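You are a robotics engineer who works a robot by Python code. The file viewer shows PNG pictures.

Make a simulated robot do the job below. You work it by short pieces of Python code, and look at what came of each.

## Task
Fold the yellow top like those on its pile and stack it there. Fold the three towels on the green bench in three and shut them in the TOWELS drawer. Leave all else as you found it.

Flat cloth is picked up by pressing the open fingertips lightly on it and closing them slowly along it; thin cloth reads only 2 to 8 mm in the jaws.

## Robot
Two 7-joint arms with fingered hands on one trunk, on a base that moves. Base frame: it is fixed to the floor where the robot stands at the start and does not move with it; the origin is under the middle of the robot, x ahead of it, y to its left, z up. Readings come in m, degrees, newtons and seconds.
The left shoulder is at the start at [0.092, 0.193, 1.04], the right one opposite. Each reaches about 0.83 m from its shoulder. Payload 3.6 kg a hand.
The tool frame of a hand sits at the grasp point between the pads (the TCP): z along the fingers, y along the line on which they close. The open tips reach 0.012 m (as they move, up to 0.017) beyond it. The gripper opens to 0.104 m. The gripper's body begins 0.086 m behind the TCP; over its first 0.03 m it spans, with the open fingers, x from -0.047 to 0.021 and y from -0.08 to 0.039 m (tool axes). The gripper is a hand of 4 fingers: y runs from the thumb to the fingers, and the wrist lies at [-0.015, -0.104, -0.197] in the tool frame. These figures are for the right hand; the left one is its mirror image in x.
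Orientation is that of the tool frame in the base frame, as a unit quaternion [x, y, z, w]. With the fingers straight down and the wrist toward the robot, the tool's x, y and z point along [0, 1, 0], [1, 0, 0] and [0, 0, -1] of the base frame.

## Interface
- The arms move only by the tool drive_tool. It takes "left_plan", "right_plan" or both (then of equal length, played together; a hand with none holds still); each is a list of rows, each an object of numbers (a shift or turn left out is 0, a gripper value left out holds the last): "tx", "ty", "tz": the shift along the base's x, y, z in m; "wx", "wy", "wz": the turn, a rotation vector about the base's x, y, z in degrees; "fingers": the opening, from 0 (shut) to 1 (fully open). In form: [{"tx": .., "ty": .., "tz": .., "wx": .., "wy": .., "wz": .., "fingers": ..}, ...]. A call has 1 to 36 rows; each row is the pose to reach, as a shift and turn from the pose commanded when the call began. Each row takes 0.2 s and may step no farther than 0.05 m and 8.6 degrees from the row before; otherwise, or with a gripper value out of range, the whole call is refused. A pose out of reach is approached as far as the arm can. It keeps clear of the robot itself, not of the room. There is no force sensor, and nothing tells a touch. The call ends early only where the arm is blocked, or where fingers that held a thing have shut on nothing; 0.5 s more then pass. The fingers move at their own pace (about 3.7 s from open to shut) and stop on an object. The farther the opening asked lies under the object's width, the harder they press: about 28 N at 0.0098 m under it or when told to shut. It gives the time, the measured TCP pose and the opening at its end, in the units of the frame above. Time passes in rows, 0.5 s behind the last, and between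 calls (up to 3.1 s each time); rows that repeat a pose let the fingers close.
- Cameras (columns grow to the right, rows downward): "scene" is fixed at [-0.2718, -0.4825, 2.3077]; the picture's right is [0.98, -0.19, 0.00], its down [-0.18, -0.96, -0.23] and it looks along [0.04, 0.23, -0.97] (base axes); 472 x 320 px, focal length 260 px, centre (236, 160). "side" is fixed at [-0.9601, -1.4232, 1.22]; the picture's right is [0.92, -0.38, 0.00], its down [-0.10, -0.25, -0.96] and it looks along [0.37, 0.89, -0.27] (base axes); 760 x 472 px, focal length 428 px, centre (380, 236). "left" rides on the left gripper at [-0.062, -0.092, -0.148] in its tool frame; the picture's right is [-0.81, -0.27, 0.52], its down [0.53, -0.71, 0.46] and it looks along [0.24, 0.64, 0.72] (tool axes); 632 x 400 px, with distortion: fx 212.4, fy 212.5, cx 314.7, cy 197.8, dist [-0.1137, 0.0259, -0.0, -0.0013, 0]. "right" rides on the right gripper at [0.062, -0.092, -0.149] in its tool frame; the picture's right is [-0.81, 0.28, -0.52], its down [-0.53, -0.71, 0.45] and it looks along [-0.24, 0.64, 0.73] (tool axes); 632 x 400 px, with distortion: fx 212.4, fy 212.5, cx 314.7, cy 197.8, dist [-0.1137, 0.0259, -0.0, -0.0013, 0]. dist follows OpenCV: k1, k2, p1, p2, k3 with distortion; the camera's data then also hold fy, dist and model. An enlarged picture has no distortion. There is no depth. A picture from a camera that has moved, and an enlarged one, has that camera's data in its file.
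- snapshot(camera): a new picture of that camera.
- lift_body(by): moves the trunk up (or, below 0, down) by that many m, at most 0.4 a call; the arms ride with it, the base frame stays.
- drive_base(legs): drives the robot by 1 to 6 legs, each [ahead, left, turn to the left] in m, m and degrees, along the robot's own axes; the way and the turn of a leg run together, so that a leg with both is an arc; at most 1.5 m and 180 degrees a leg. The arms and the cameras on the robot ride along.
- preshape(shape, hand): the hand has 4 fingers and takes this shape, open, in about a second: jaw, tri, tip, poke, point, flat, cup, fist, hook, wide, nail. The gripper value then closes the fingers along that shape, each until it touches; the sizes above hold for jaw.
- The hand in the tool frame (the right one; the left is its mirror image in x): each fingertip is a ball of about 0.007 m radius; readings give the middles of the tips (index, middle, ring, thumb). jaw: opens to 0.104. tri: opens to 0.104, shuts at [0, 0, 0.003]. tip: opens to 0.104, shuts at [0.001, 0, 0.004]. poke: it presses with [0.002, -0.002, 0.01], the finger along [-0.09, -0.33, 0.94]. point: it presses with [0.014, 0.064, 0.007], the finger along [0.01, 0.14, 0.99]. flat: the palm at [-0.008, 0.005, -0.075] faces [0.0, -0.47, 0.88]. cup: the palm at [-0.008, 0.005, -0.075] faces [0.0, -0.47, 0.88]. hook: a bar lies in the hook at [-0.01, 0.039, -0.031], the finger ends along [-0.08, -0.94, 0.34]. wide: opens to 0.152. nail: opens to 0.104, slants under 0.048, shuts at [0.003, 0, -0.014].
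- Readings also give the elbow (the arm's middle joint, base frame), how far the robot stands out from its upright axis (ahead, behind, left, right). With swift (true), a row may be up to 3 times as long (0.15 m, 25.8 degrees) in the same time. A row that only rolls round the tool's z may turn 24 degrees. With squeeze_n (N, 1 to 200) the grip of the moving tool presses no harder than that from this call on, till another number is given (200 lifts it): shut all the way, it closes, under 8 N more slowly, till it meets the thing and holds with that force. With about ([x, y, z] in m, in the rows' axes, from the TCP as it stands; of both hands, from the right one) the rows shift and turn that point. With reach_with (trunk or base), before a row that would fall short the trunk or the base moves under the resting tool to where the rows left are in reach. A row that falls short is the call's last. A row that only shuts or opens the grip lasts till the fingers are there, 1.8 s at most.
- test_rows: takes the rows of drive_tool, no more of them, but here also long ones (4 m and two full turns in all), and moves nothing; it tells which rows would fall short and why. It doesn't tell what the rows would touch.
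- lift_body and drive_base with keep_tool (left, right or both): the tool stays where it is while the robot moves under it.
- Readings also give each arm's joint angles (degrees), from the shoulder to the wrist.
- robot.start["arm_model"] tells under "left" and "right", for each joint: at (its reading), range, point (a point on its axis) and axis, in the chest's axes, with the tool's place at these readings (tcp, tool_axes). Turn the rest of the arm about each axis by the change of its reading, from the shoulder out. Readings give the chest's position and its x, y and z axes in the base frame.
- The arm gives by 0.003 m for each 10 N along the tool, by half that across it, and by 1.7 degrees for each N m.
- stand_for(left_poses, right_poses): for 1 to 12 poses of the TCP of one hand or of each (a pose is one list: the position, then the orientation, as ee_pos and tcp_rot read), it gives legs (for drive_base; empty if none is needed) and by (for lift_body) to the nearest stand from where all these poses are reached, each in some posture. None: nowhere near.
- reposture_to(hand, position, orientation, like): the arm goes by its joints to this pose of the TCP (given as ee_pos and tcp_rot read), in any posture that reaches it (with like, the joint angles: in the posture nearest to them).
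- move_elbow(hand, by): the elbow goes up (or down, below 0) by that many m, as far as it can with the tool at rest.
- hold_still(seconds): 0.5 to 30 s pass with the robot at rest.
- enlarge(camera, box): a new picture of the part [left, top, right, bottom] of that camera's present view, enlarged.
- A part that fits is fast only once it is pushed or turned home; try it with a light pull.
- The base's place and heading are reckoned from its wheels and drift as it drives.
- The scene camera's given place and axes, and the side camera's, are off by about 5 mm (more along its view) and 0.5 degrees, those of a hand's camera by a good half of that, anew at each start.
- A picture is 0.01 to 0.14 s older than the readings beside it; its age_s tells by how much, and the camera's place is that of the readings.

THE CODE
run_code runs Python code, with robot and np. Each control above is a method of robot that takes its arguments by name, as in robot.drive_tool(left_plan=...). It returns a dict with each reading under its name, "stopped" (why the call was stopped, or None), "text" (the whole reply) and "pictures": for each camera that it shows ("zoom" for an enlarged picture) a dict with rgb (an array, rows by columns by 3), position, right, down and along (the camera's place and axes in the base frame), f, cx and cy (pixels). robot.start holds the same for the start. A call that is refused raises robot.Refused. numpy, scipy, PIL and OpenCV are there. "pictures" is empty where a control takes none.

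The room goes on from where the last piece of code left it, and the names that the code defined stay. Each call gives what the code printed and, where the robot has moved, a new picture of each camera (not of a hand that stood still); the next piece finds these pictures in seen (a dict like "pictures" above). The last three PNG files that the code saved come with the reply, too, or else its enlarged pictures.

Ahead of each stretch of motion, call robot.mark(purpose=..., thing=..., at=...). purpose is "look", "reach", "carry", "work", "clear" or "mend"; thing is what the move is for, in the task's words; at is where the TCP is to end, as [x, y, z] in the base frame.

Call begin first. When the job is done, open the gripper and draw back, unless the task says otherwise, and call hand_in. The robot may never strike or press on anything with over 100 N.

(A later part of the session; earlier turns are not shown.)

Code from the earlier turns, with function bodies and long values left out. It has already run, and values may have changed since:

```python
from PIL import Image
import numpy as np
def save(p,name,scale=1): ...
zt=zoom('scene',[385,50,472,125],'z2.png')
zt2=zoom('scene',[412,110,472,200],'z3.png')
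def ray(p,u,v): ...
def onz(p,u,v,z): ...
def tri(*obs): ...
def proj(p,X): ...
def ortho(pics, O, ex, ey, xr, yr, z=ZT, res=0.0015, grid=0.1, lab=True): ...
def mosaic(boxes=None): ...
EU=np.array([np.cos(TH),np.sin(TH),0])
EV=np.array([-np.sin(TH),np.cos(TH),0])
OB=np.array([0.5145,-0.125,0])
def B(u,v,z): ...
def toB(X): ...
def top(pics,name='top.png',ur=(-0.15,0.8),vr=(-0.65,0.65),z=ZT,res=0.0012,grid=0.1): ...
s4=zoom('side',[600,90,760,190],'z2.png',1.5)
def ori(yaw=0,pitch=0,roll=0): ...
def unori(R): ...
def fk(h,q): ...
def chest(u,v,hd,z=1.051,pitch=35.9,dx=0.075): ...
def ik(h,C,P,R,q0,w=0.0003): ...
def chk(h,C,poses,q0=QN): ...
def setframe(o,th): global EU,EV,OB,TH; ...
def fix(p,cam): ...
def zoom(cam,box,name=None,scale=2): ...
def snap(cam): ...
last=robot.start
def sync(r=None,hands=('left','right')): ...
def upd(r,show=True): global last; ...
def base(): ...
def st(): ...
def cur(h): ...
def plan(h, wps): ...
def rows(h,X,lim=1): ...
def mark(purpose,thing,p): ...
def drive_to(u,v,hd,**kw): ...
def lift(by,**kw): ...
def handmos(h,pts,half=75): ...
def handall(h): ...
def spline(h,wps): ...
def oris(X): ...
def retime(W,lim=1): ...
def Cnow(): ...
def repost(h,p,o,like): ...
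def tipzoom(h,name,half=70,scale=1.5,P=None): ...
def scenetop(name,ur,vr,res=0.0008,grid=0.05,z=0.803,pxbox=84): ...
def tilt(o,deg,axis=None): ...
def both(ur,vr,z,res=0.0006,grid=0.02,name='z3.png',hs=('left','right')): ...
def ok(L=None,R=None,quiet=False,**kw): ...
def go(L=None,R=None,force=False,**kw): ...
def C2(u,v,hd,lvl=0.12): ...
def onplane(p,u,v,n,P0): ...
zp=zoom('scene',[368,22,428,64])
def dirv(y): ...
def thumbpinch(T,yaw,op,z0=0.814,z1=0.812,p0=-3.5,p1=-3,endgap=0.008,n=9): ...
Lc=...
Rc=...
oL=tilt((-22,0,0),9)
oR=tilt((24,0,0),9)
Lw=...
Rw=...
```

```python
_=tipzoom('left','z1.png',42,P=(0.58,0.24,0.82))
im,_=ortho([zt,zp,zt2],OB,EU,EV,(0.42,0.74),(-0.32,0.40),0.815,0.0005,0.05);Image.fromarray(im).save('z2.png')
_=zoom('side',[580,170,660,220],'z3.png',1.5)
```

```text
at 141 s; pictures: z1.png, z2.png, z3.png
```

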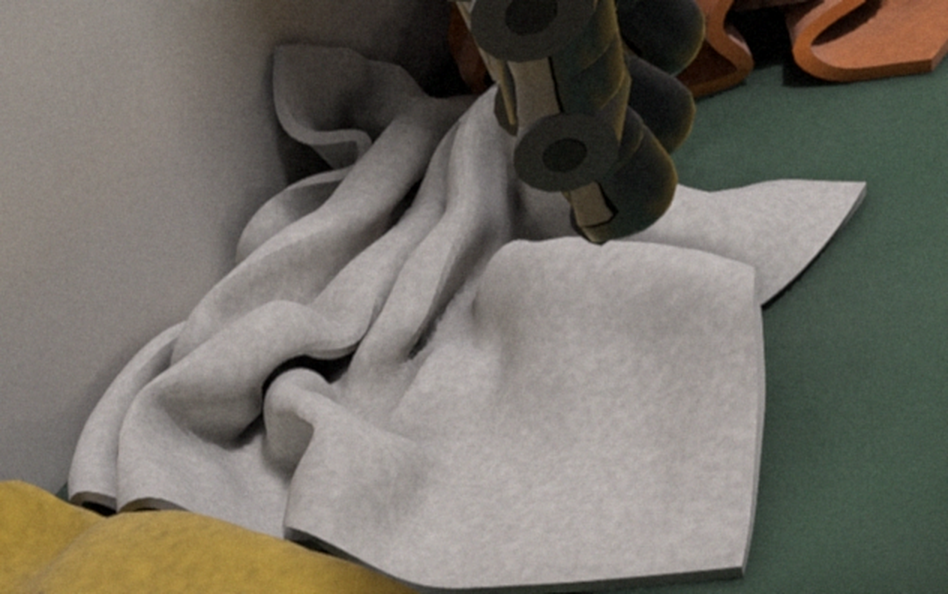

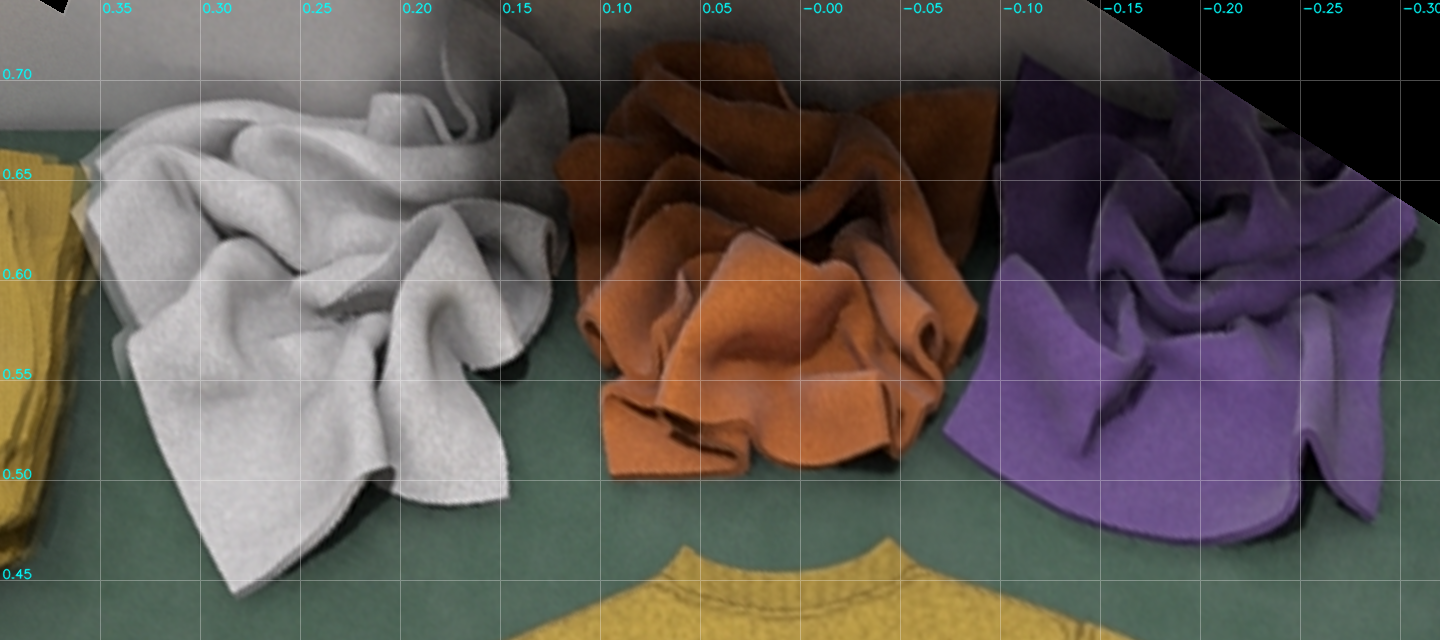

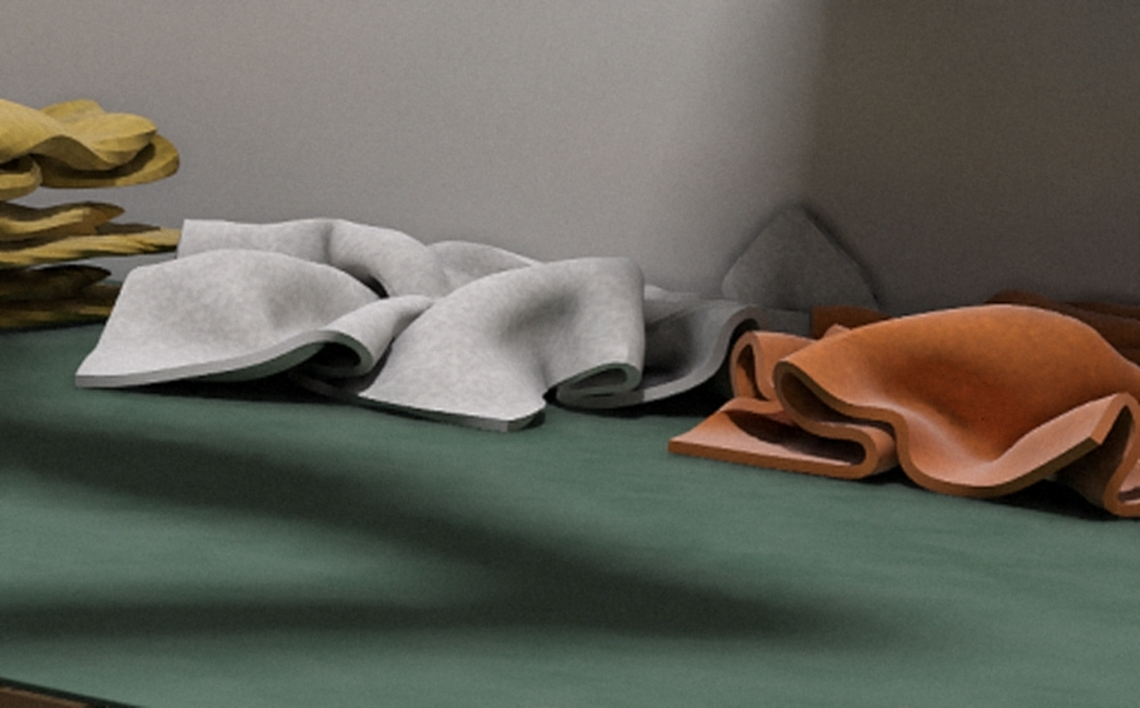

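```python
sd=snap('side');print('shelf right',toB(onz(s4,785/1.5,335/1.5,1.13)),toB(onplane(s4,785/1.5,335/1.5,EU,B(0.476,0,0))))
SPH=[((-0.015,-0.104,-0.197),0.062),((-0.012,-0.07,-0.155),0.045),((-0.012,0,-0.10),0.04),((-0.012,0.035,-0.062),0.036),((0.062,-0.092,-0.149),0.027),((0,-0.04,-0.06),0.025)]
BOX={'shelf':((0.47,0.75),(-0.33,0.16),(1.115,1.145)),'brkL':((0.52,0.75),(0.13,0.16),(1.14,1.22)),'brkR':((0.52,0.75),(-0.33,-0.28),(1.14,1.22)),'wall':((0.69,1),(-2,2),(0,3)),'bench':((0,0.7),(-0.58,0.59),(0.65,0.8)),'cork':((-0.8,0.7),(-1.3,-0.575),(0.8,0.90))}
def spheres(h,x):
    R=ori(*x[3:6]);p=B(*x[:3]);m=np.array([1 if h=='right' else -1,1,1])
    return [(toB(p+R.apply(np.array(c)*m)),r) for c,r in SPH]
def clear(L=None,R=None,swift=False):
    X=retime({h:w for h,w in(('left',L),('right',R)) if w is not None},3 if swift else 1);best={}
    for h in X:
        for i,x in enumerate(X[h]):
            for c,r in spheres(h,x):
                for n,bx in BOX.items():
                    d=np.linalg.norm([max(lo-a,0,a-hi) for a,(lo,hi) in zip(c,bx)])-r
                    if d<best.get((h,n),(9,))[0]: best[(h,n)]=(round(float(d),3),i)
    if len(X)==2:
        for i,(a,b) in enumerate(zip(X['left'],X['right'])):
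            d=min(np.linalg.norm(c-e)-r-s for c,r in spheres('left',a) for e,s in spheres('right',b))
            if d<best.get('hands',(9,))[0]: best['hands']=(round(float(d),3),i)
    print('clearance',{k:v for k,v in best.items() if v[0]<0.05})
zl=tipzoom('left',None,42,P=(0.58,0.24,0.82));sw=zoom('side',[580,170,660,220])
print('A',toB(onz(zl,745/1.5,568/1.5,0.805)),toB(tri((zl,745/1.5,568/1.5),(sw,77/1.5,376/1.5))[0]))
print('B',toB(onz(zl,865/1.5,183/1.5,0.805)),toB(tri((zl,865/1.5,183/1.5),(sw,510/1.5,420/1.5))[0]))
P=both((0.40,0.70),(0.0,0.40),0.805,name='z1.png',res=0.0006)
```

```text
shelf right [ 0.5192 -0.1927  1.13  ] [ 0.476  -0.2092  1.1318]
A [0.4559 0.295  0.805 ] [0.4551 0.296  0.8043]
B [0.5053 0.1569 0.805 ] [0.5042 0.1584 0.8048]
at 141 s; pictures: z1.png
```

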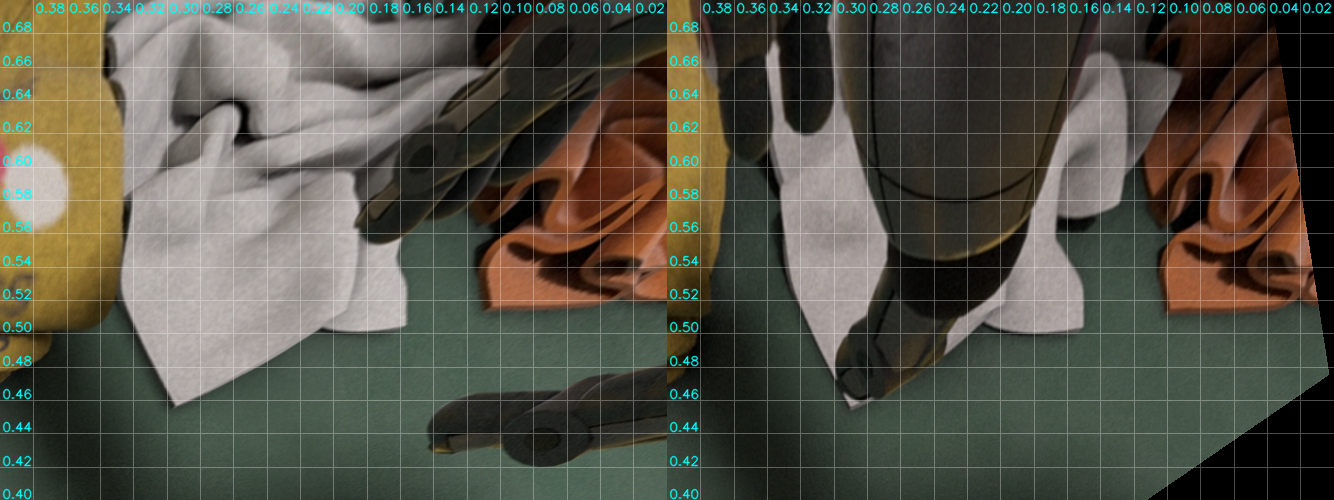

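```python
BOX['shelf']=((0.47,0.75),(-0.22,0.16),(1.115,1.145));BOX['brkR']=((0.52,0.75),(-0.22,-0.18),(1.14,1.22))
def fingerpinch(F,yaw,op=0.04,z0=0.812,z1=0.8115,p0=5,p1=11,n=7,up=0.014):
    d=dirv(yaw);a=np.array(F)-d*(op/2+0.007);b=np.array(F)-d*0.010
    return a,[(3,(a[0],a[1],z0+up),(yaw,p0,0),op),(2,(a[0],a[1],z0)),(n,(b[0],b[1],z1),(yaw,p1,0),0.0),(1,)],b
aL,wL,bL=fingerpinch((0.492,0.285),-17);aR,wR,bR=fingerpinch((0.527,0.187),42)
Lw=[(3,(0.42,0.46,0.96),(-20,8,0),0.04),(5,(aL[0]-0.02,aL[1]+0.02,0.865),(-17,6,0))]+wL
Rw=[(4,(0.43,0.19,0.91),(36,8,0),0.04),(4,(aR[0]-0.02,aR[1]-0.008,0.86),(42,6,0))]+wR
clear(Lw,Rw)
mark('reach','white towel',(bL[0],bL[1],0.812))
go(Lw,Rw,squeeze_n=20)
print(last['left_fingertips'],last['right_fingertips'])
_=tipzoom('left','z1.png',60);_=tipzoom('right','z2.png',60);_=zoom('side',[575,165,655,215],'z3.png',1.3)
```

```text
clearance {('left', 'bench'): (0.038, 21), ('right', 'shelf'): (0.034, 7), ('right', 'bench'): (0.038, 21), 'hands': (0.041, 21)}
t 146.1 stopped None base [-0.144  0.331  3.33 ] chest [-0.09   0.338  1.165] pitch 29.1 out [0.71, 0.26, 0.29, 0.46]
  left [0.4816 0.2876 0.8123] [-16.9  11.    0.1] gap 0.0067 dev mm [-0.9 -0.3  0.8] q [ 99  12 -93  78  28 -52  67] el [0.21 0.58 1.05]
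  right [0.5193 0.181  0.8129] [42.  11.  -0.2] gap 0.0073 dev mm [-0.3  0.7  1.4] q [ 93  45 -78  72  91 -32 -22] el [ 0.17 -0.04  1.05]
[[-0.0067, 0.0106, 0.0031], [0.0103, 0.0065, 0.0021], [0.027, 0.0079, -0.0001], [0.0002, 0.0046, -0.0029]] [[0.0061, 0.0081, 0.0033], [-0.0115, 0.0091, 0.0032], [-0.0273, 0.0073, -0.0003], [0.0015, 0.0001, -0.0018]]
at 146 s; pictures: scene, right, left, side, z1.png, z2.png, z3.png
```

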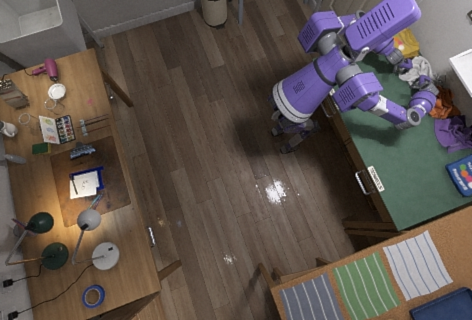

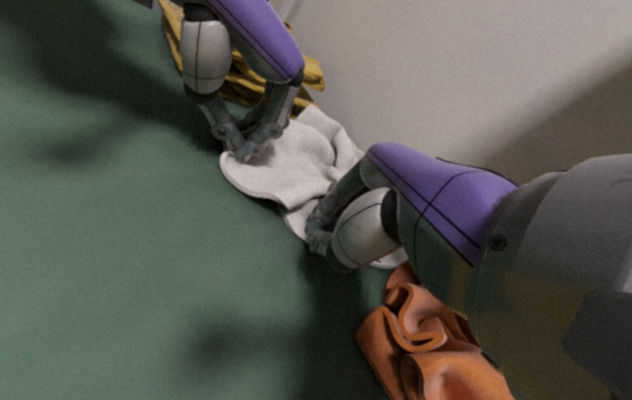

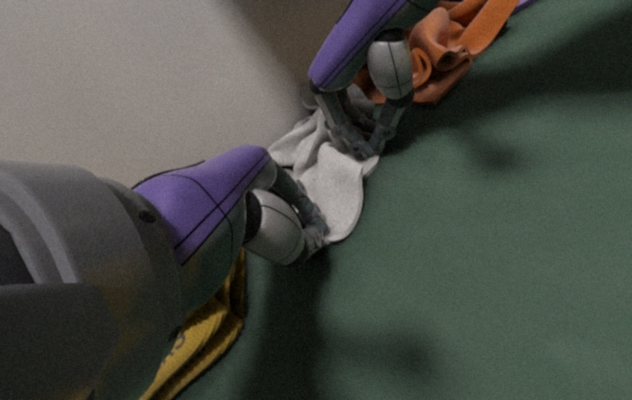

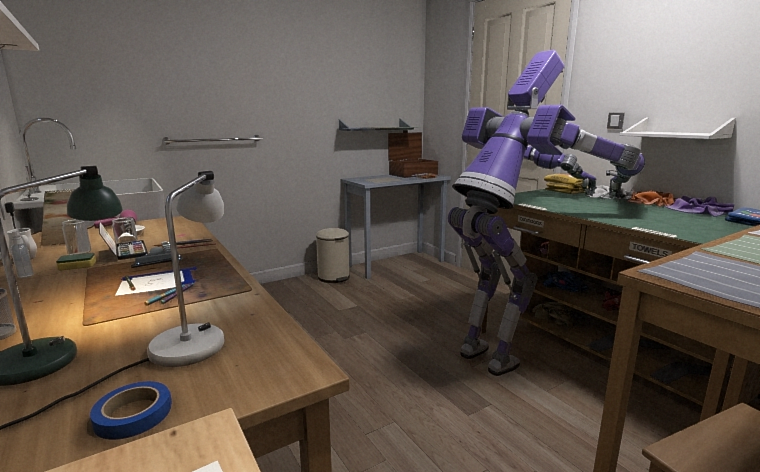

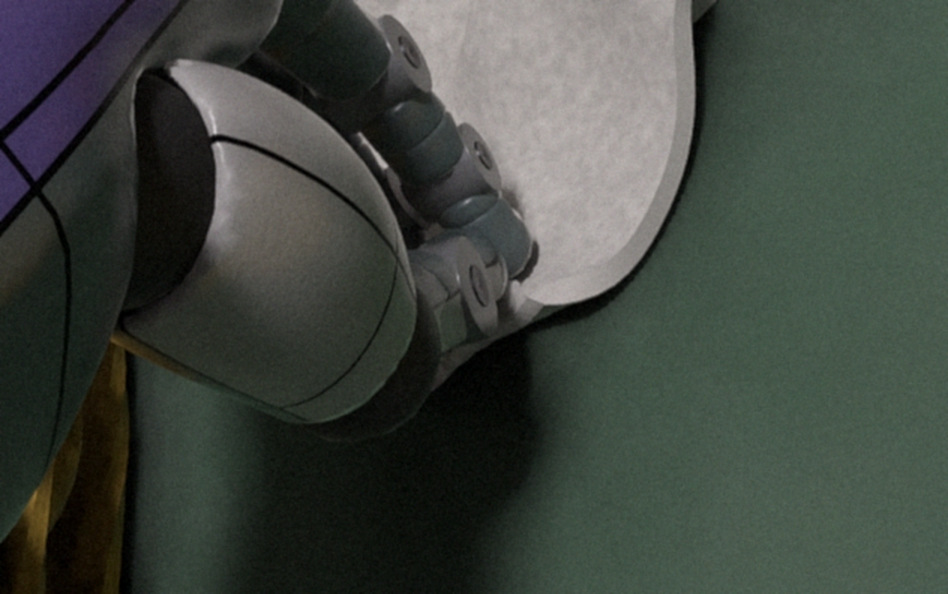

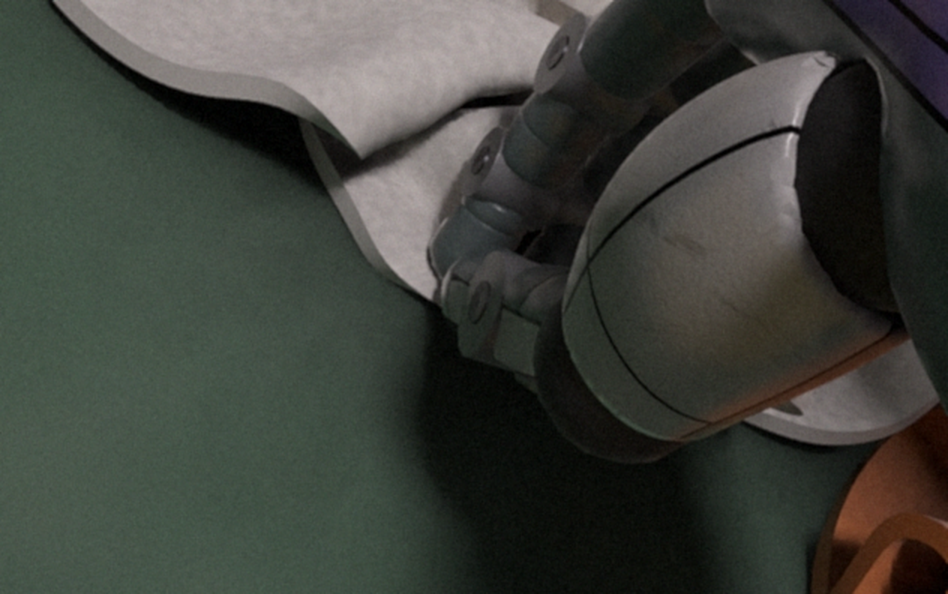

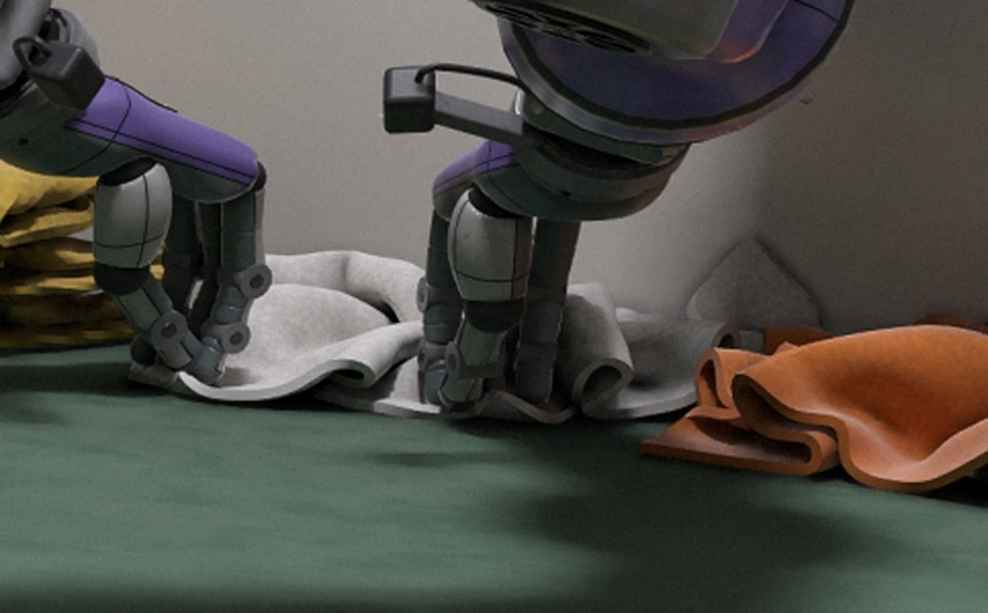

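```python
mark('mend','white towel',(0.40,0.315,0.811))
Lw=[(1,(0.481,0.288,0.8103),(-17,6,0)),(7,(0.41,0.315,0.8103),(-25,6,0))]
Rw=[(1,(0.518,0.18,0.8103),(42,6,0)),(7,(0.425,0.135,0.8103),(42,6,0))]
go(Lw,Rw)
P=both((0.33,0.70),(0.03,0.42),0.805,name='z1.png',res=0.0006)
_=zoom('side',[570,165,650,215],'z3.png',1.3)
```

```text
t 148.2 stopped None base [-0.144  0.331  3.33 ] chest [-0.09   0.338  1.166] pitch 29.0 out [0.61, 0.26, 0.35, 0.52]
  left [0.4102 0.315  0.8124] [-25.1   6.1   0.1] gap 0.0057 dev mm [ 0.2 -0.   2.1] q [100  23 -95  96  33 -54  63] el [0.19 0.64 1.06]
  right [0.426  0.1376 0.8132] [42.   6.5 -0.1] gap 0.0049 dev mm [1.  2.6 2.9] q [ 92  62 -83  96  81 -31  -7] el [ 0.11 -0.11  1.08]
at 148 s; pictures: scene, right, left, side, z1.png, z3.png
```

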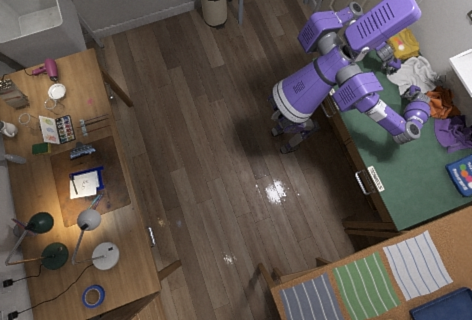

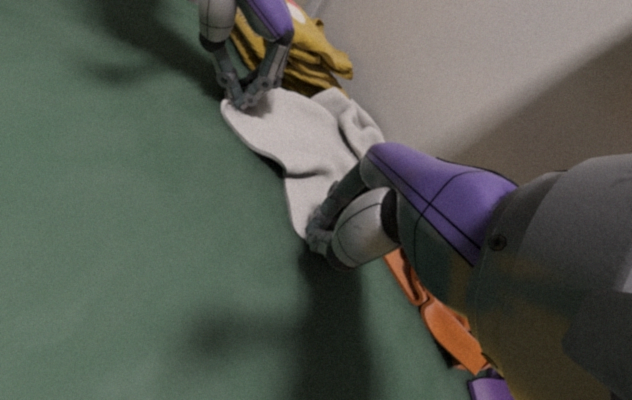

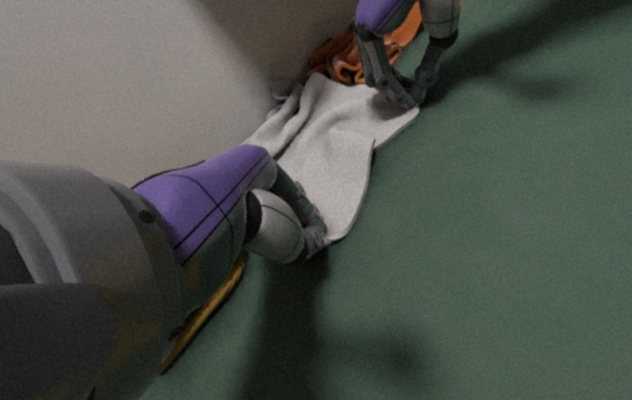

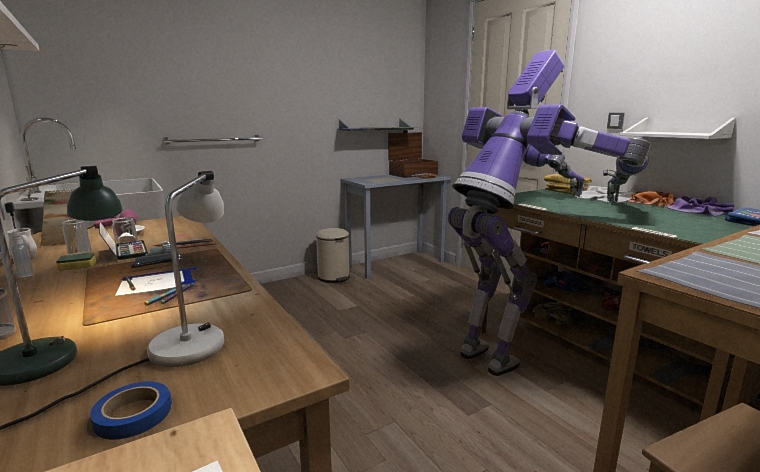

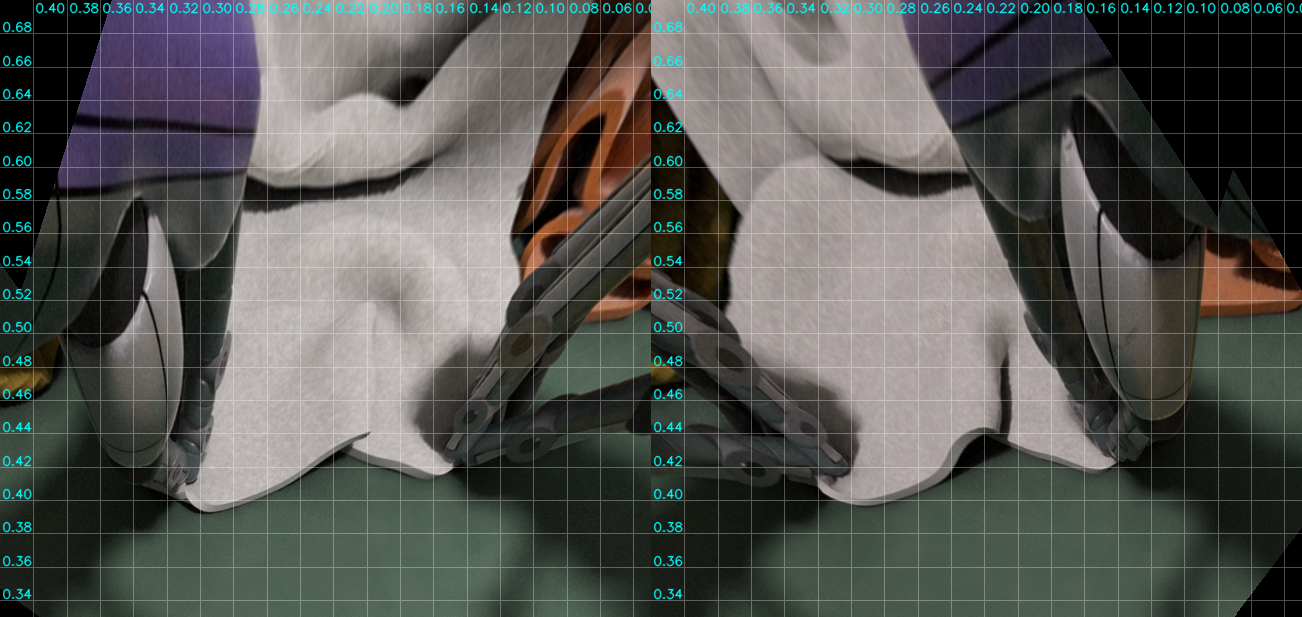

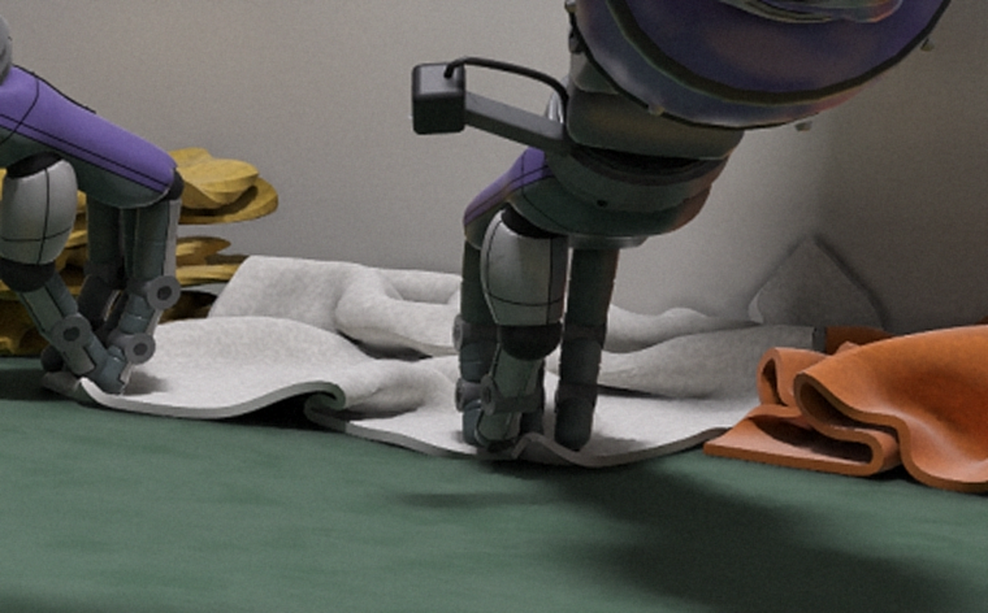

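```python
Lw=[(2,(0.411,0.314,0.822),(-27,5,0),0.01),(7,(0.425,0.305,0.86),(-35,2,0),0.056)]
Rw=[(2,(0.426,0.138,0.822),(42,5,0),0.01),(7,(0.44,0.145,0.86),(40,2,0),0.056)]
go(Lw,Rw)
print(last['left_fingertips'],last['right_fingertips'])
P=both((0.33,0.70),(0.03,0.42),0.805,name='z1.png',res=0.0006)
_=zoom('side',[570,165,650,215],'z3.png',1.3)
```

```text
t 150.5 stopped None base [-0.144  0.331  3.33 ] chest [-0.09   0.338  1.165] pitch 29.1 out [0.64, 0.26, 0.34, 0.52]
  left [0.4245 0.3047 0.8601] [-35.1   2.2  -0. ] gap 0.0537 dev mm [-0.5 -0.3  0.1] q [109  21 -95  91  54 -50  44] el [0.21 0.63 1.1 ]
  right [0.4398 0.1459 0.8594] [40.1  2.   0.1] gap 0.0532 dev mm [-0.2  0.9 -0.6] q [100  60 -83  96  80 -43  -1] el [ 0.13 -0.1   1.1 ]
[[-0.0058, 0.0339, 0.0041], [0.0111, 0.035, 0.0041], [0.0274, 0.0348, 0.0], [0.0002, -0.0356, 0.003]] [[0.0058, 0.0337, 0.0034], [-0.0104, 0.0346, 0.0036], [-0.0283, 0.0353, -0.0001], [0.0001, -0.0359, 0.002]]
at 150 s; pictures: scene, right, left, side, z1.png, z3.png
```

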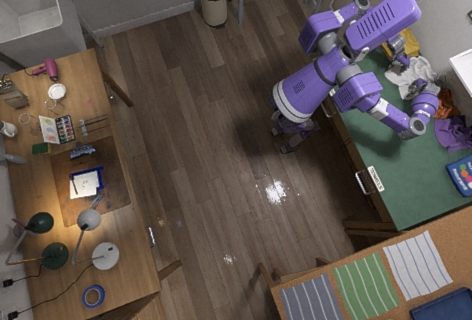

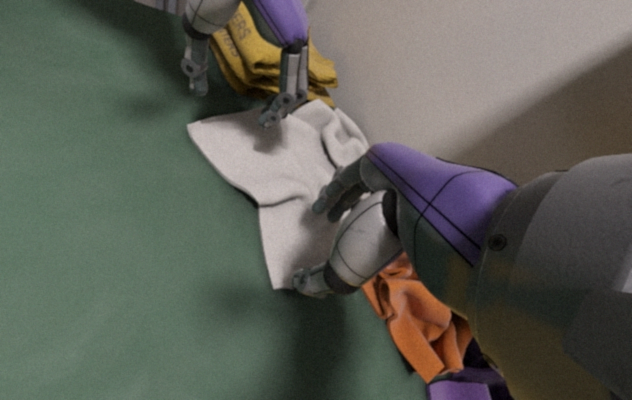

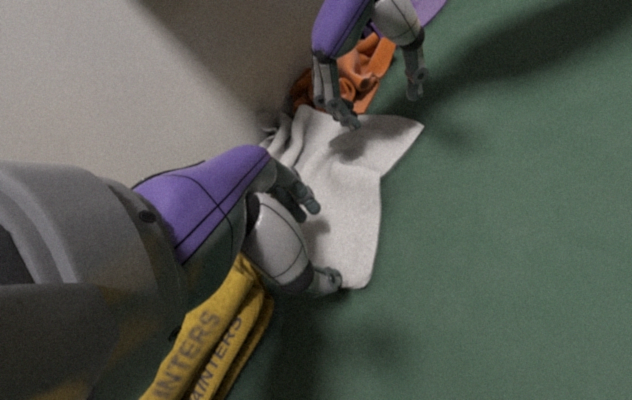

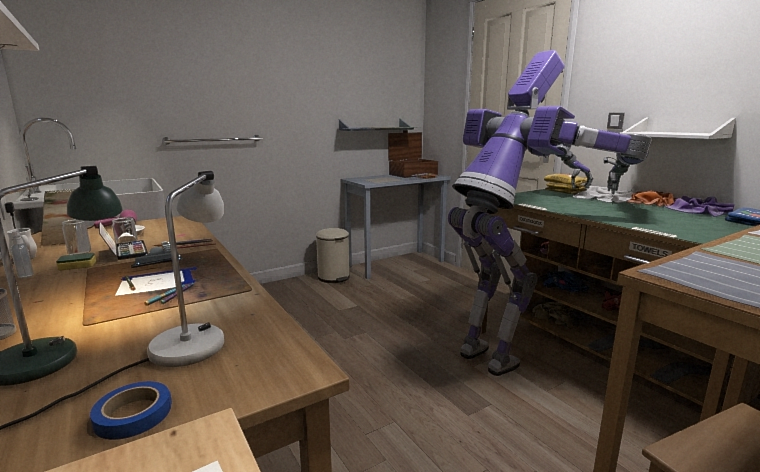

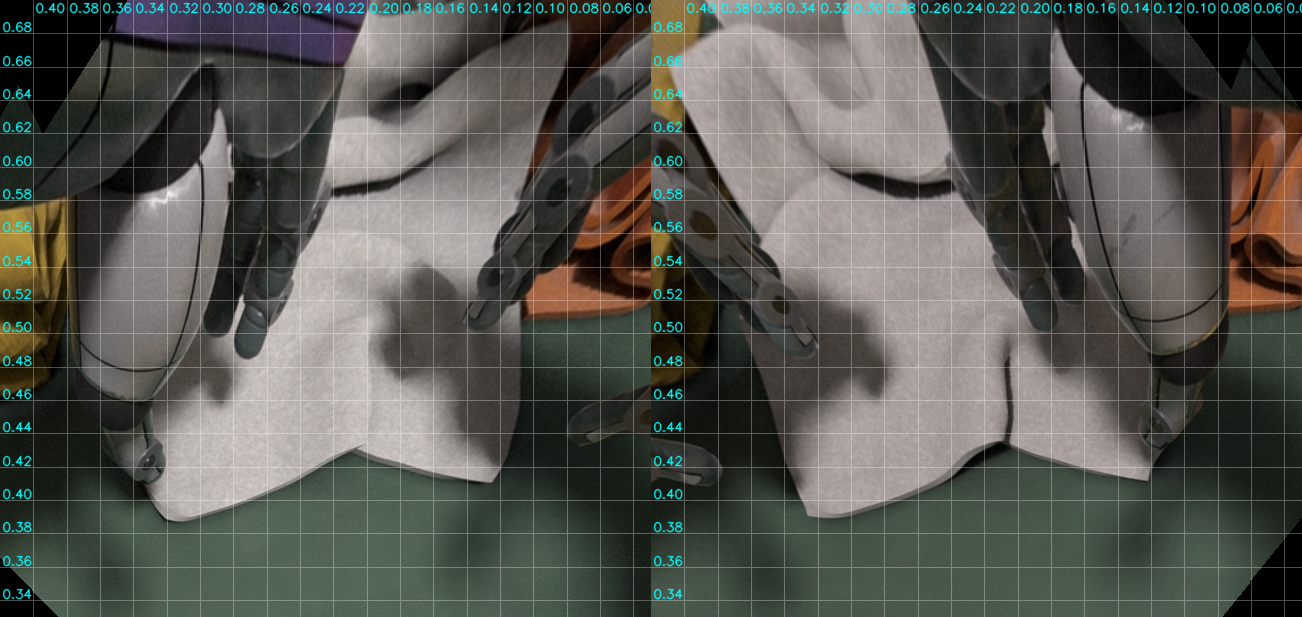

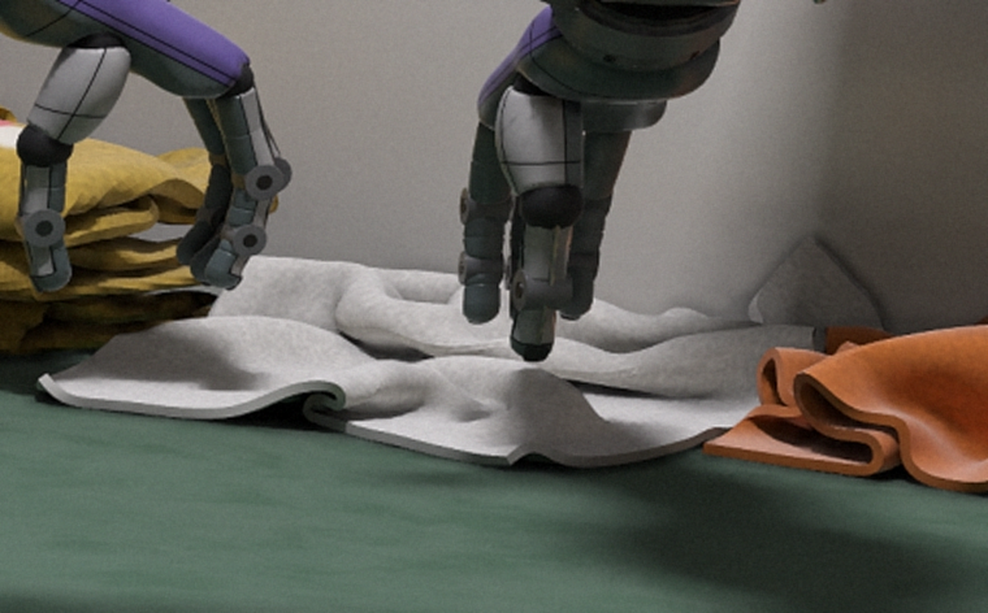

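```python
def ridgepinch(T,yaw,op=0.056,z0=0.812,z1=0.8115,p0=1.2,p1=4,n=10,up=0.014,stay=0.5):
    # thumb starts at T; stay=0.5: hand still, 0: thumb still, 1: fingers still
    d=dirv(yaw);a=np.array(T)+d*(op/2+0.007);b=a+d*(stay-0.5)*(op-0.008)
    return a,[(3,(a[0],a[1],z0+up),(yaw,p0,0),op),(2,(a[0],a[1],z0)),(n,(b[0],b[1],z1),(yaw,p1,0),0.0),(1,)],b
aL,wL,bL=ridgepinch((0.403,0.312),-6);aR,wR,bR=ridgepinch((0.425,0.133),8)
clear(wL,wR)
mark('reach','white towel',(bL[0],bL[1],0.812))
go(wL,wR)
print(last['left_fingertips'],last['right_fingertips'])
_=tipzoom('left','z1.png',45,P=(bR[0],bR[1],0.82));_=tipzoom('right','z2.png',45,P=(bL[0],bL[1],0.82));_=zoom('side',[570,165,650,215],'z3.png',1.3)
```

```text
clearance {('left', 'bench'): (0.039, 10), ('right', 'bench'): (0.039, 10), 'hands': (0.019, 4)}
t 154.6 stopped None base [-0.144  0.331  3.33 ] chest [-0.09   0.338  1.165] pitch 29.1 out [0.64, 0.26, 0.3, 0.5]
  left [0.4378 0.3078 0.8128] [-5.9  4.  -0. ] gap 0.007 dev mm [ 0.  -0.5  1.3] q [103  14 -96  87  33 -66  79] el [0.21 0.59 1.06]
  right [0.4596 0.1396 0.8133] [8.1 4.1 0. ] gap 0.0113 dev mm [-0.1  1.7  1.8] q [ 93  55 -83  99  40 -50  55] el [ 0.14 -0.08  1.07]
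[[-0.0056, 0.0081, 0.0033], [0.0115, 0.0081, 0.003], [0.0278, 0.006, 0.0012], [-0.0003, 0.0015, -0.0021]] [[0.006, 0.0142, 0.0041], [-0.0104, 0.0131, 0.0027], [-0.0274, 0.0085, -0.0001], [0.0031, -0.0027, 0.0003]]
at 155 s; pictures: scene, right, left, side, z1.png, z2.png, z3.png
```

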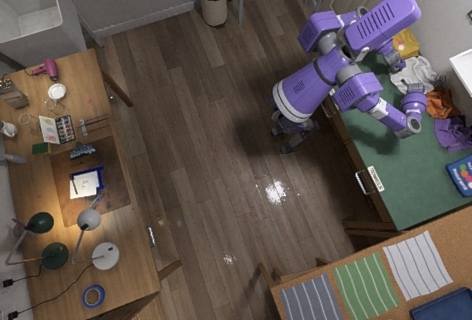

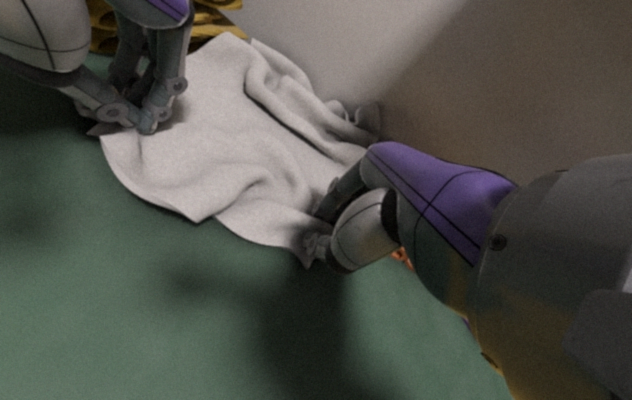

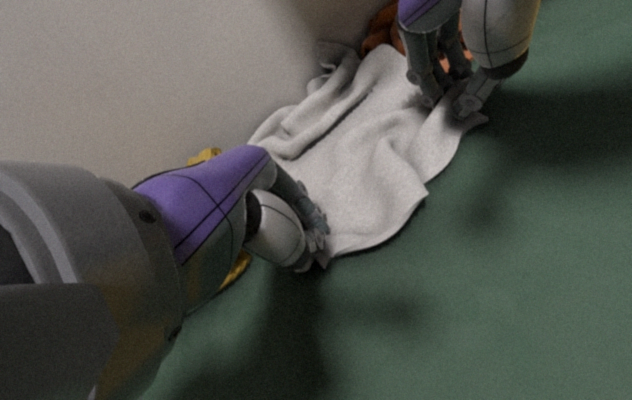

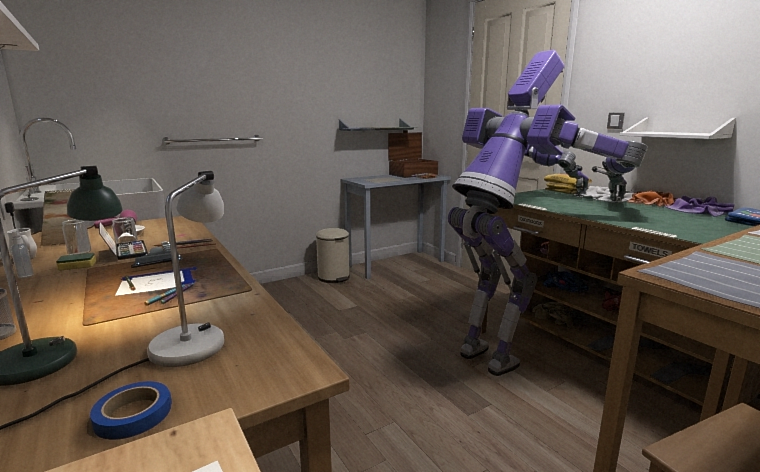

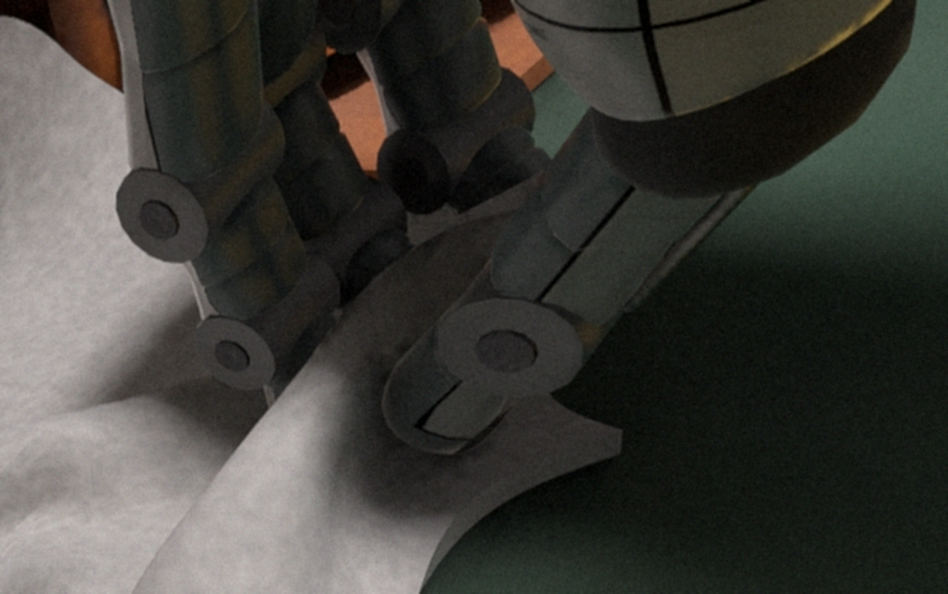

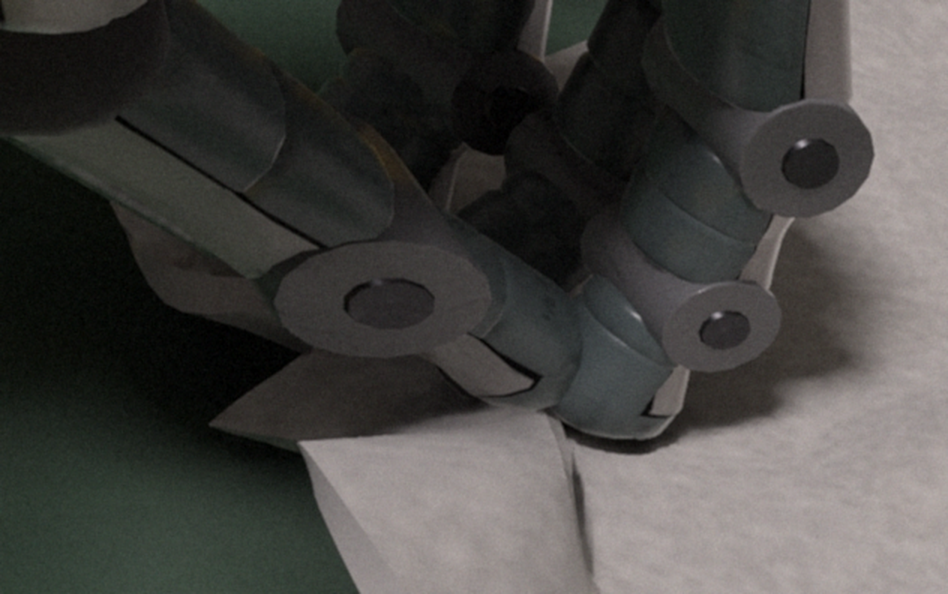

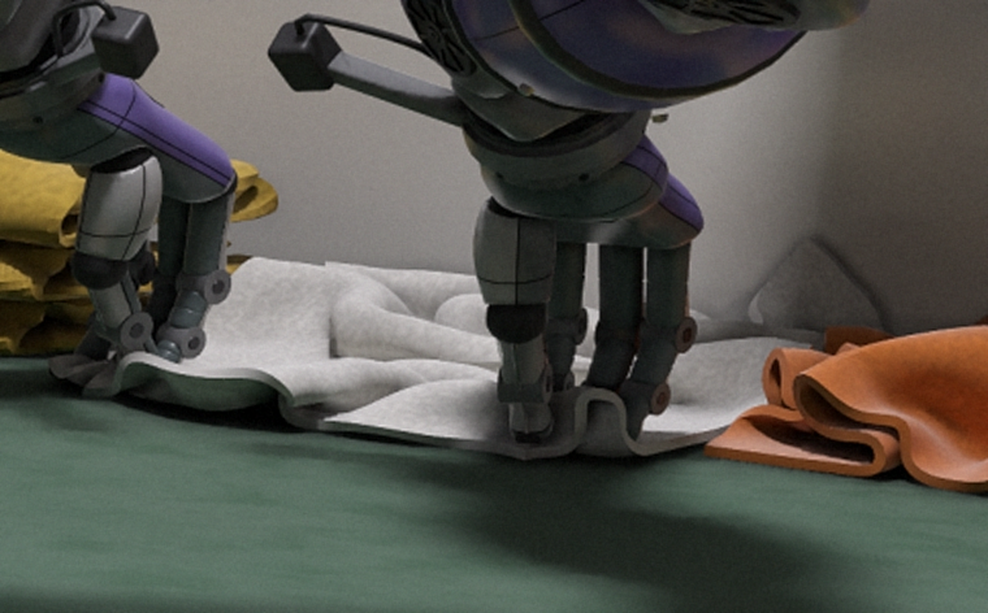

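```python
mark('mend','white towel',(0.43,0.31,0.845))
go(L=[(2,(0.437,0.308,0.824),(-7,4,0),0.012),(7,(0.425,0.308,0.85),(-14,2,0),0.06)])
print(last['left_fingertips'])
P=both((0.33,0.56),(0.2,0.42),0.805,name='z1.png',res=0.0004)
_=zoom('side',[565,165,645,215],'z3.png',1.3)
```

```text
t 156.9 stopped None base [-0.144  0.331  3.33 ] chest [-0.09   0.338  1.165] pitch 29.1 out [0.64, 0.26, 0.32, 0.5]
  left [0.4249 0.308  0.8505] [-14.1   2.1   0.1] gap 0.0572 dev mm [-0.1  0.   0.5] q [106  17 -94  93  41 -65  70] el [0.21 0.61 1.09]
  right [0.4596 0.1396 0.8133] [8.1 4.1 0. ] gap 0.0111 dev mm [-0.1  1.7  1.8] q [ 93  55 -83  99  40 -50  55] el [ 0.14 -0.08  1.07]
[[-0.0063, 0.0374, 0.0037], [0.0113, 0.0368, 0.0037], [0.0274, 0.0382, -0.0007], [0.0001, -0.0382, 0.0033]]
at 157 s; pictures: scene, left, side, z1.png, z3.png
```

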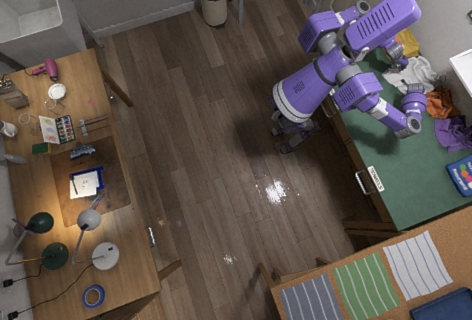

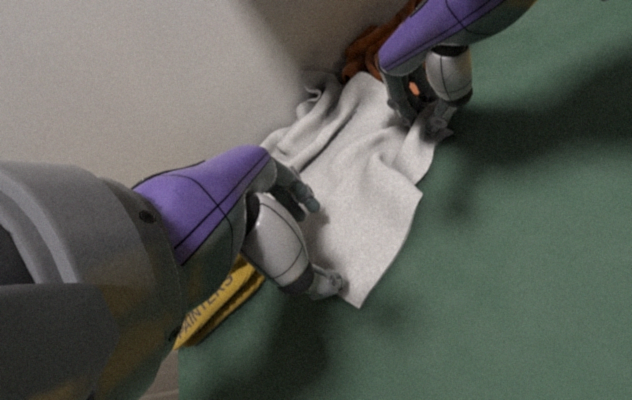

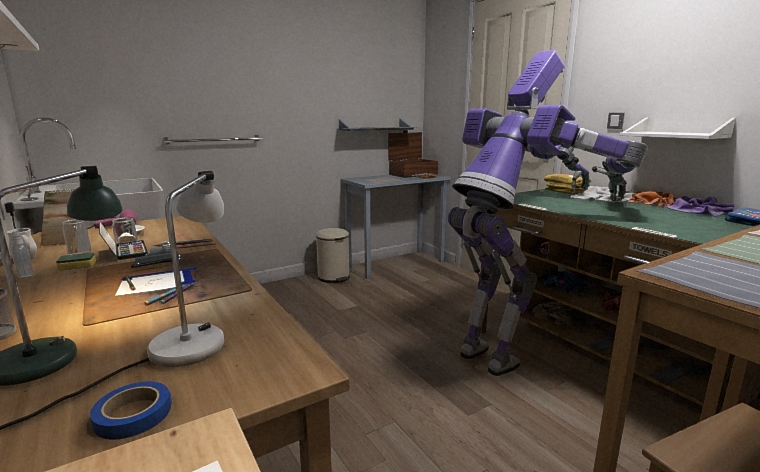

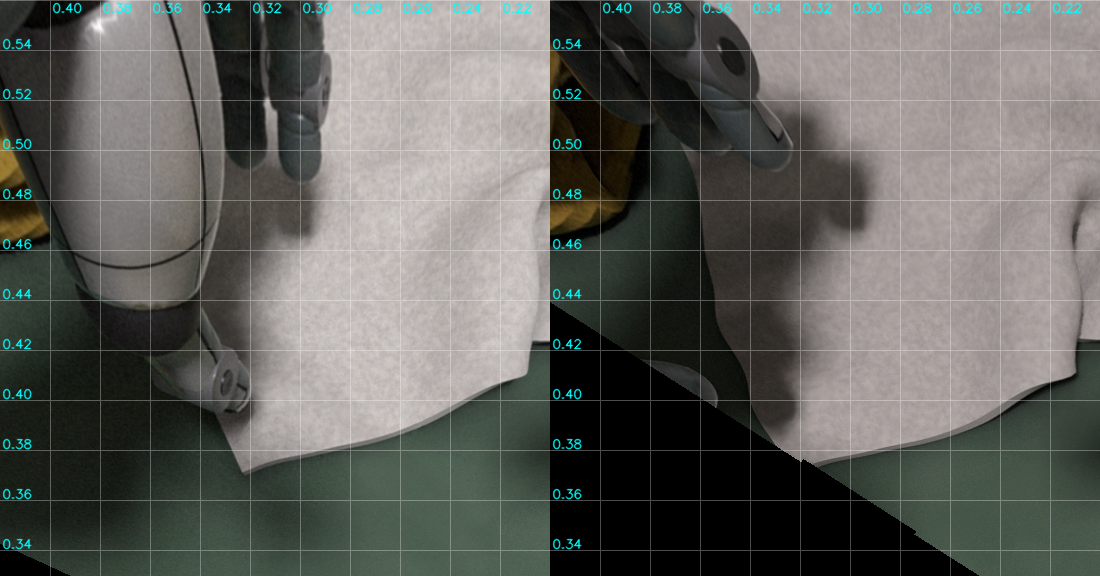

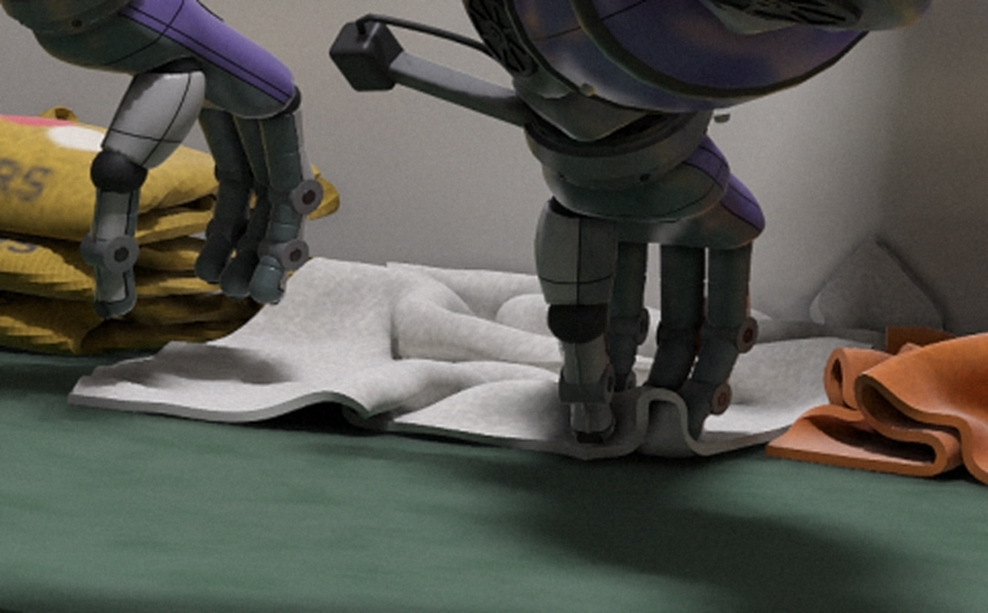

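```python
def ridgepinch(T,yaw,op=0.058,z0=0.811,z1=0.8105,p0=2,p1=5,up=0.014,stay=0.0,roll=0):
    d=dirv(yaw);a=np.array(T)+d*(op/2+0.007);b=a+d*(stay-0.5)*(op-0.006)
    n=max(2,int(np.ceil(op/0.0052/4)));w=[(3,(a[0],a[1],z0+up),(yaw,p0,roll),op),(2,(a[0],a[1],z0))]
    for k in(1,2,3,4):
        s=k/4;p=a+(b-a)*min(1,s*op/(op-0.006));w.append((n,(p[0],p[1],z0+(z1-z0)*s),(yaw,p0+(p1-p0)*s*s,roll),op*(1-s)))
    return a,w+[(1,)],b
aL,wL,bL=ridgepinch((0.391,0.314),-5)
go(wL)
print(last['left_fingertips'])
_=tipzoom('left','z1.png',60);_=zoom('side',[560,165,640,215],'z3.png',1.3)
```

```text
t 160.8 stopped None base [-0.144  0.331  3.33 ] chest [-0.09   0.338  1.165] pitch 29.1 out [0.64, 0.26, 0.32, 0.5]
  left [0.4012 0.3132 0.8128] [-5.   5.1 -0.1] gap 0.0119 dev mm [0.2 0.  2.3] q [102  17 -98  97  29 -72  86] el [0.2  0.61 1.06]
  right [0.4593 0.1399 0.8132] [8.2 4.1 0. ] gap 0.0111 dev mm [-0.3  2.1  1.7] q [ 93  55 -83  99  40 -50  55] el [ 0.14 -0.08  1.07]
[[-0.0054, 0.0126, 0.004], [0.0107, 0.0135, 0.0014], [0.0274, 0.01, 0.0001], [-0.0014, -0.0032, -0.0004]]
at 161 s; pictures: scene, left, side, z1.png, z3.png
```

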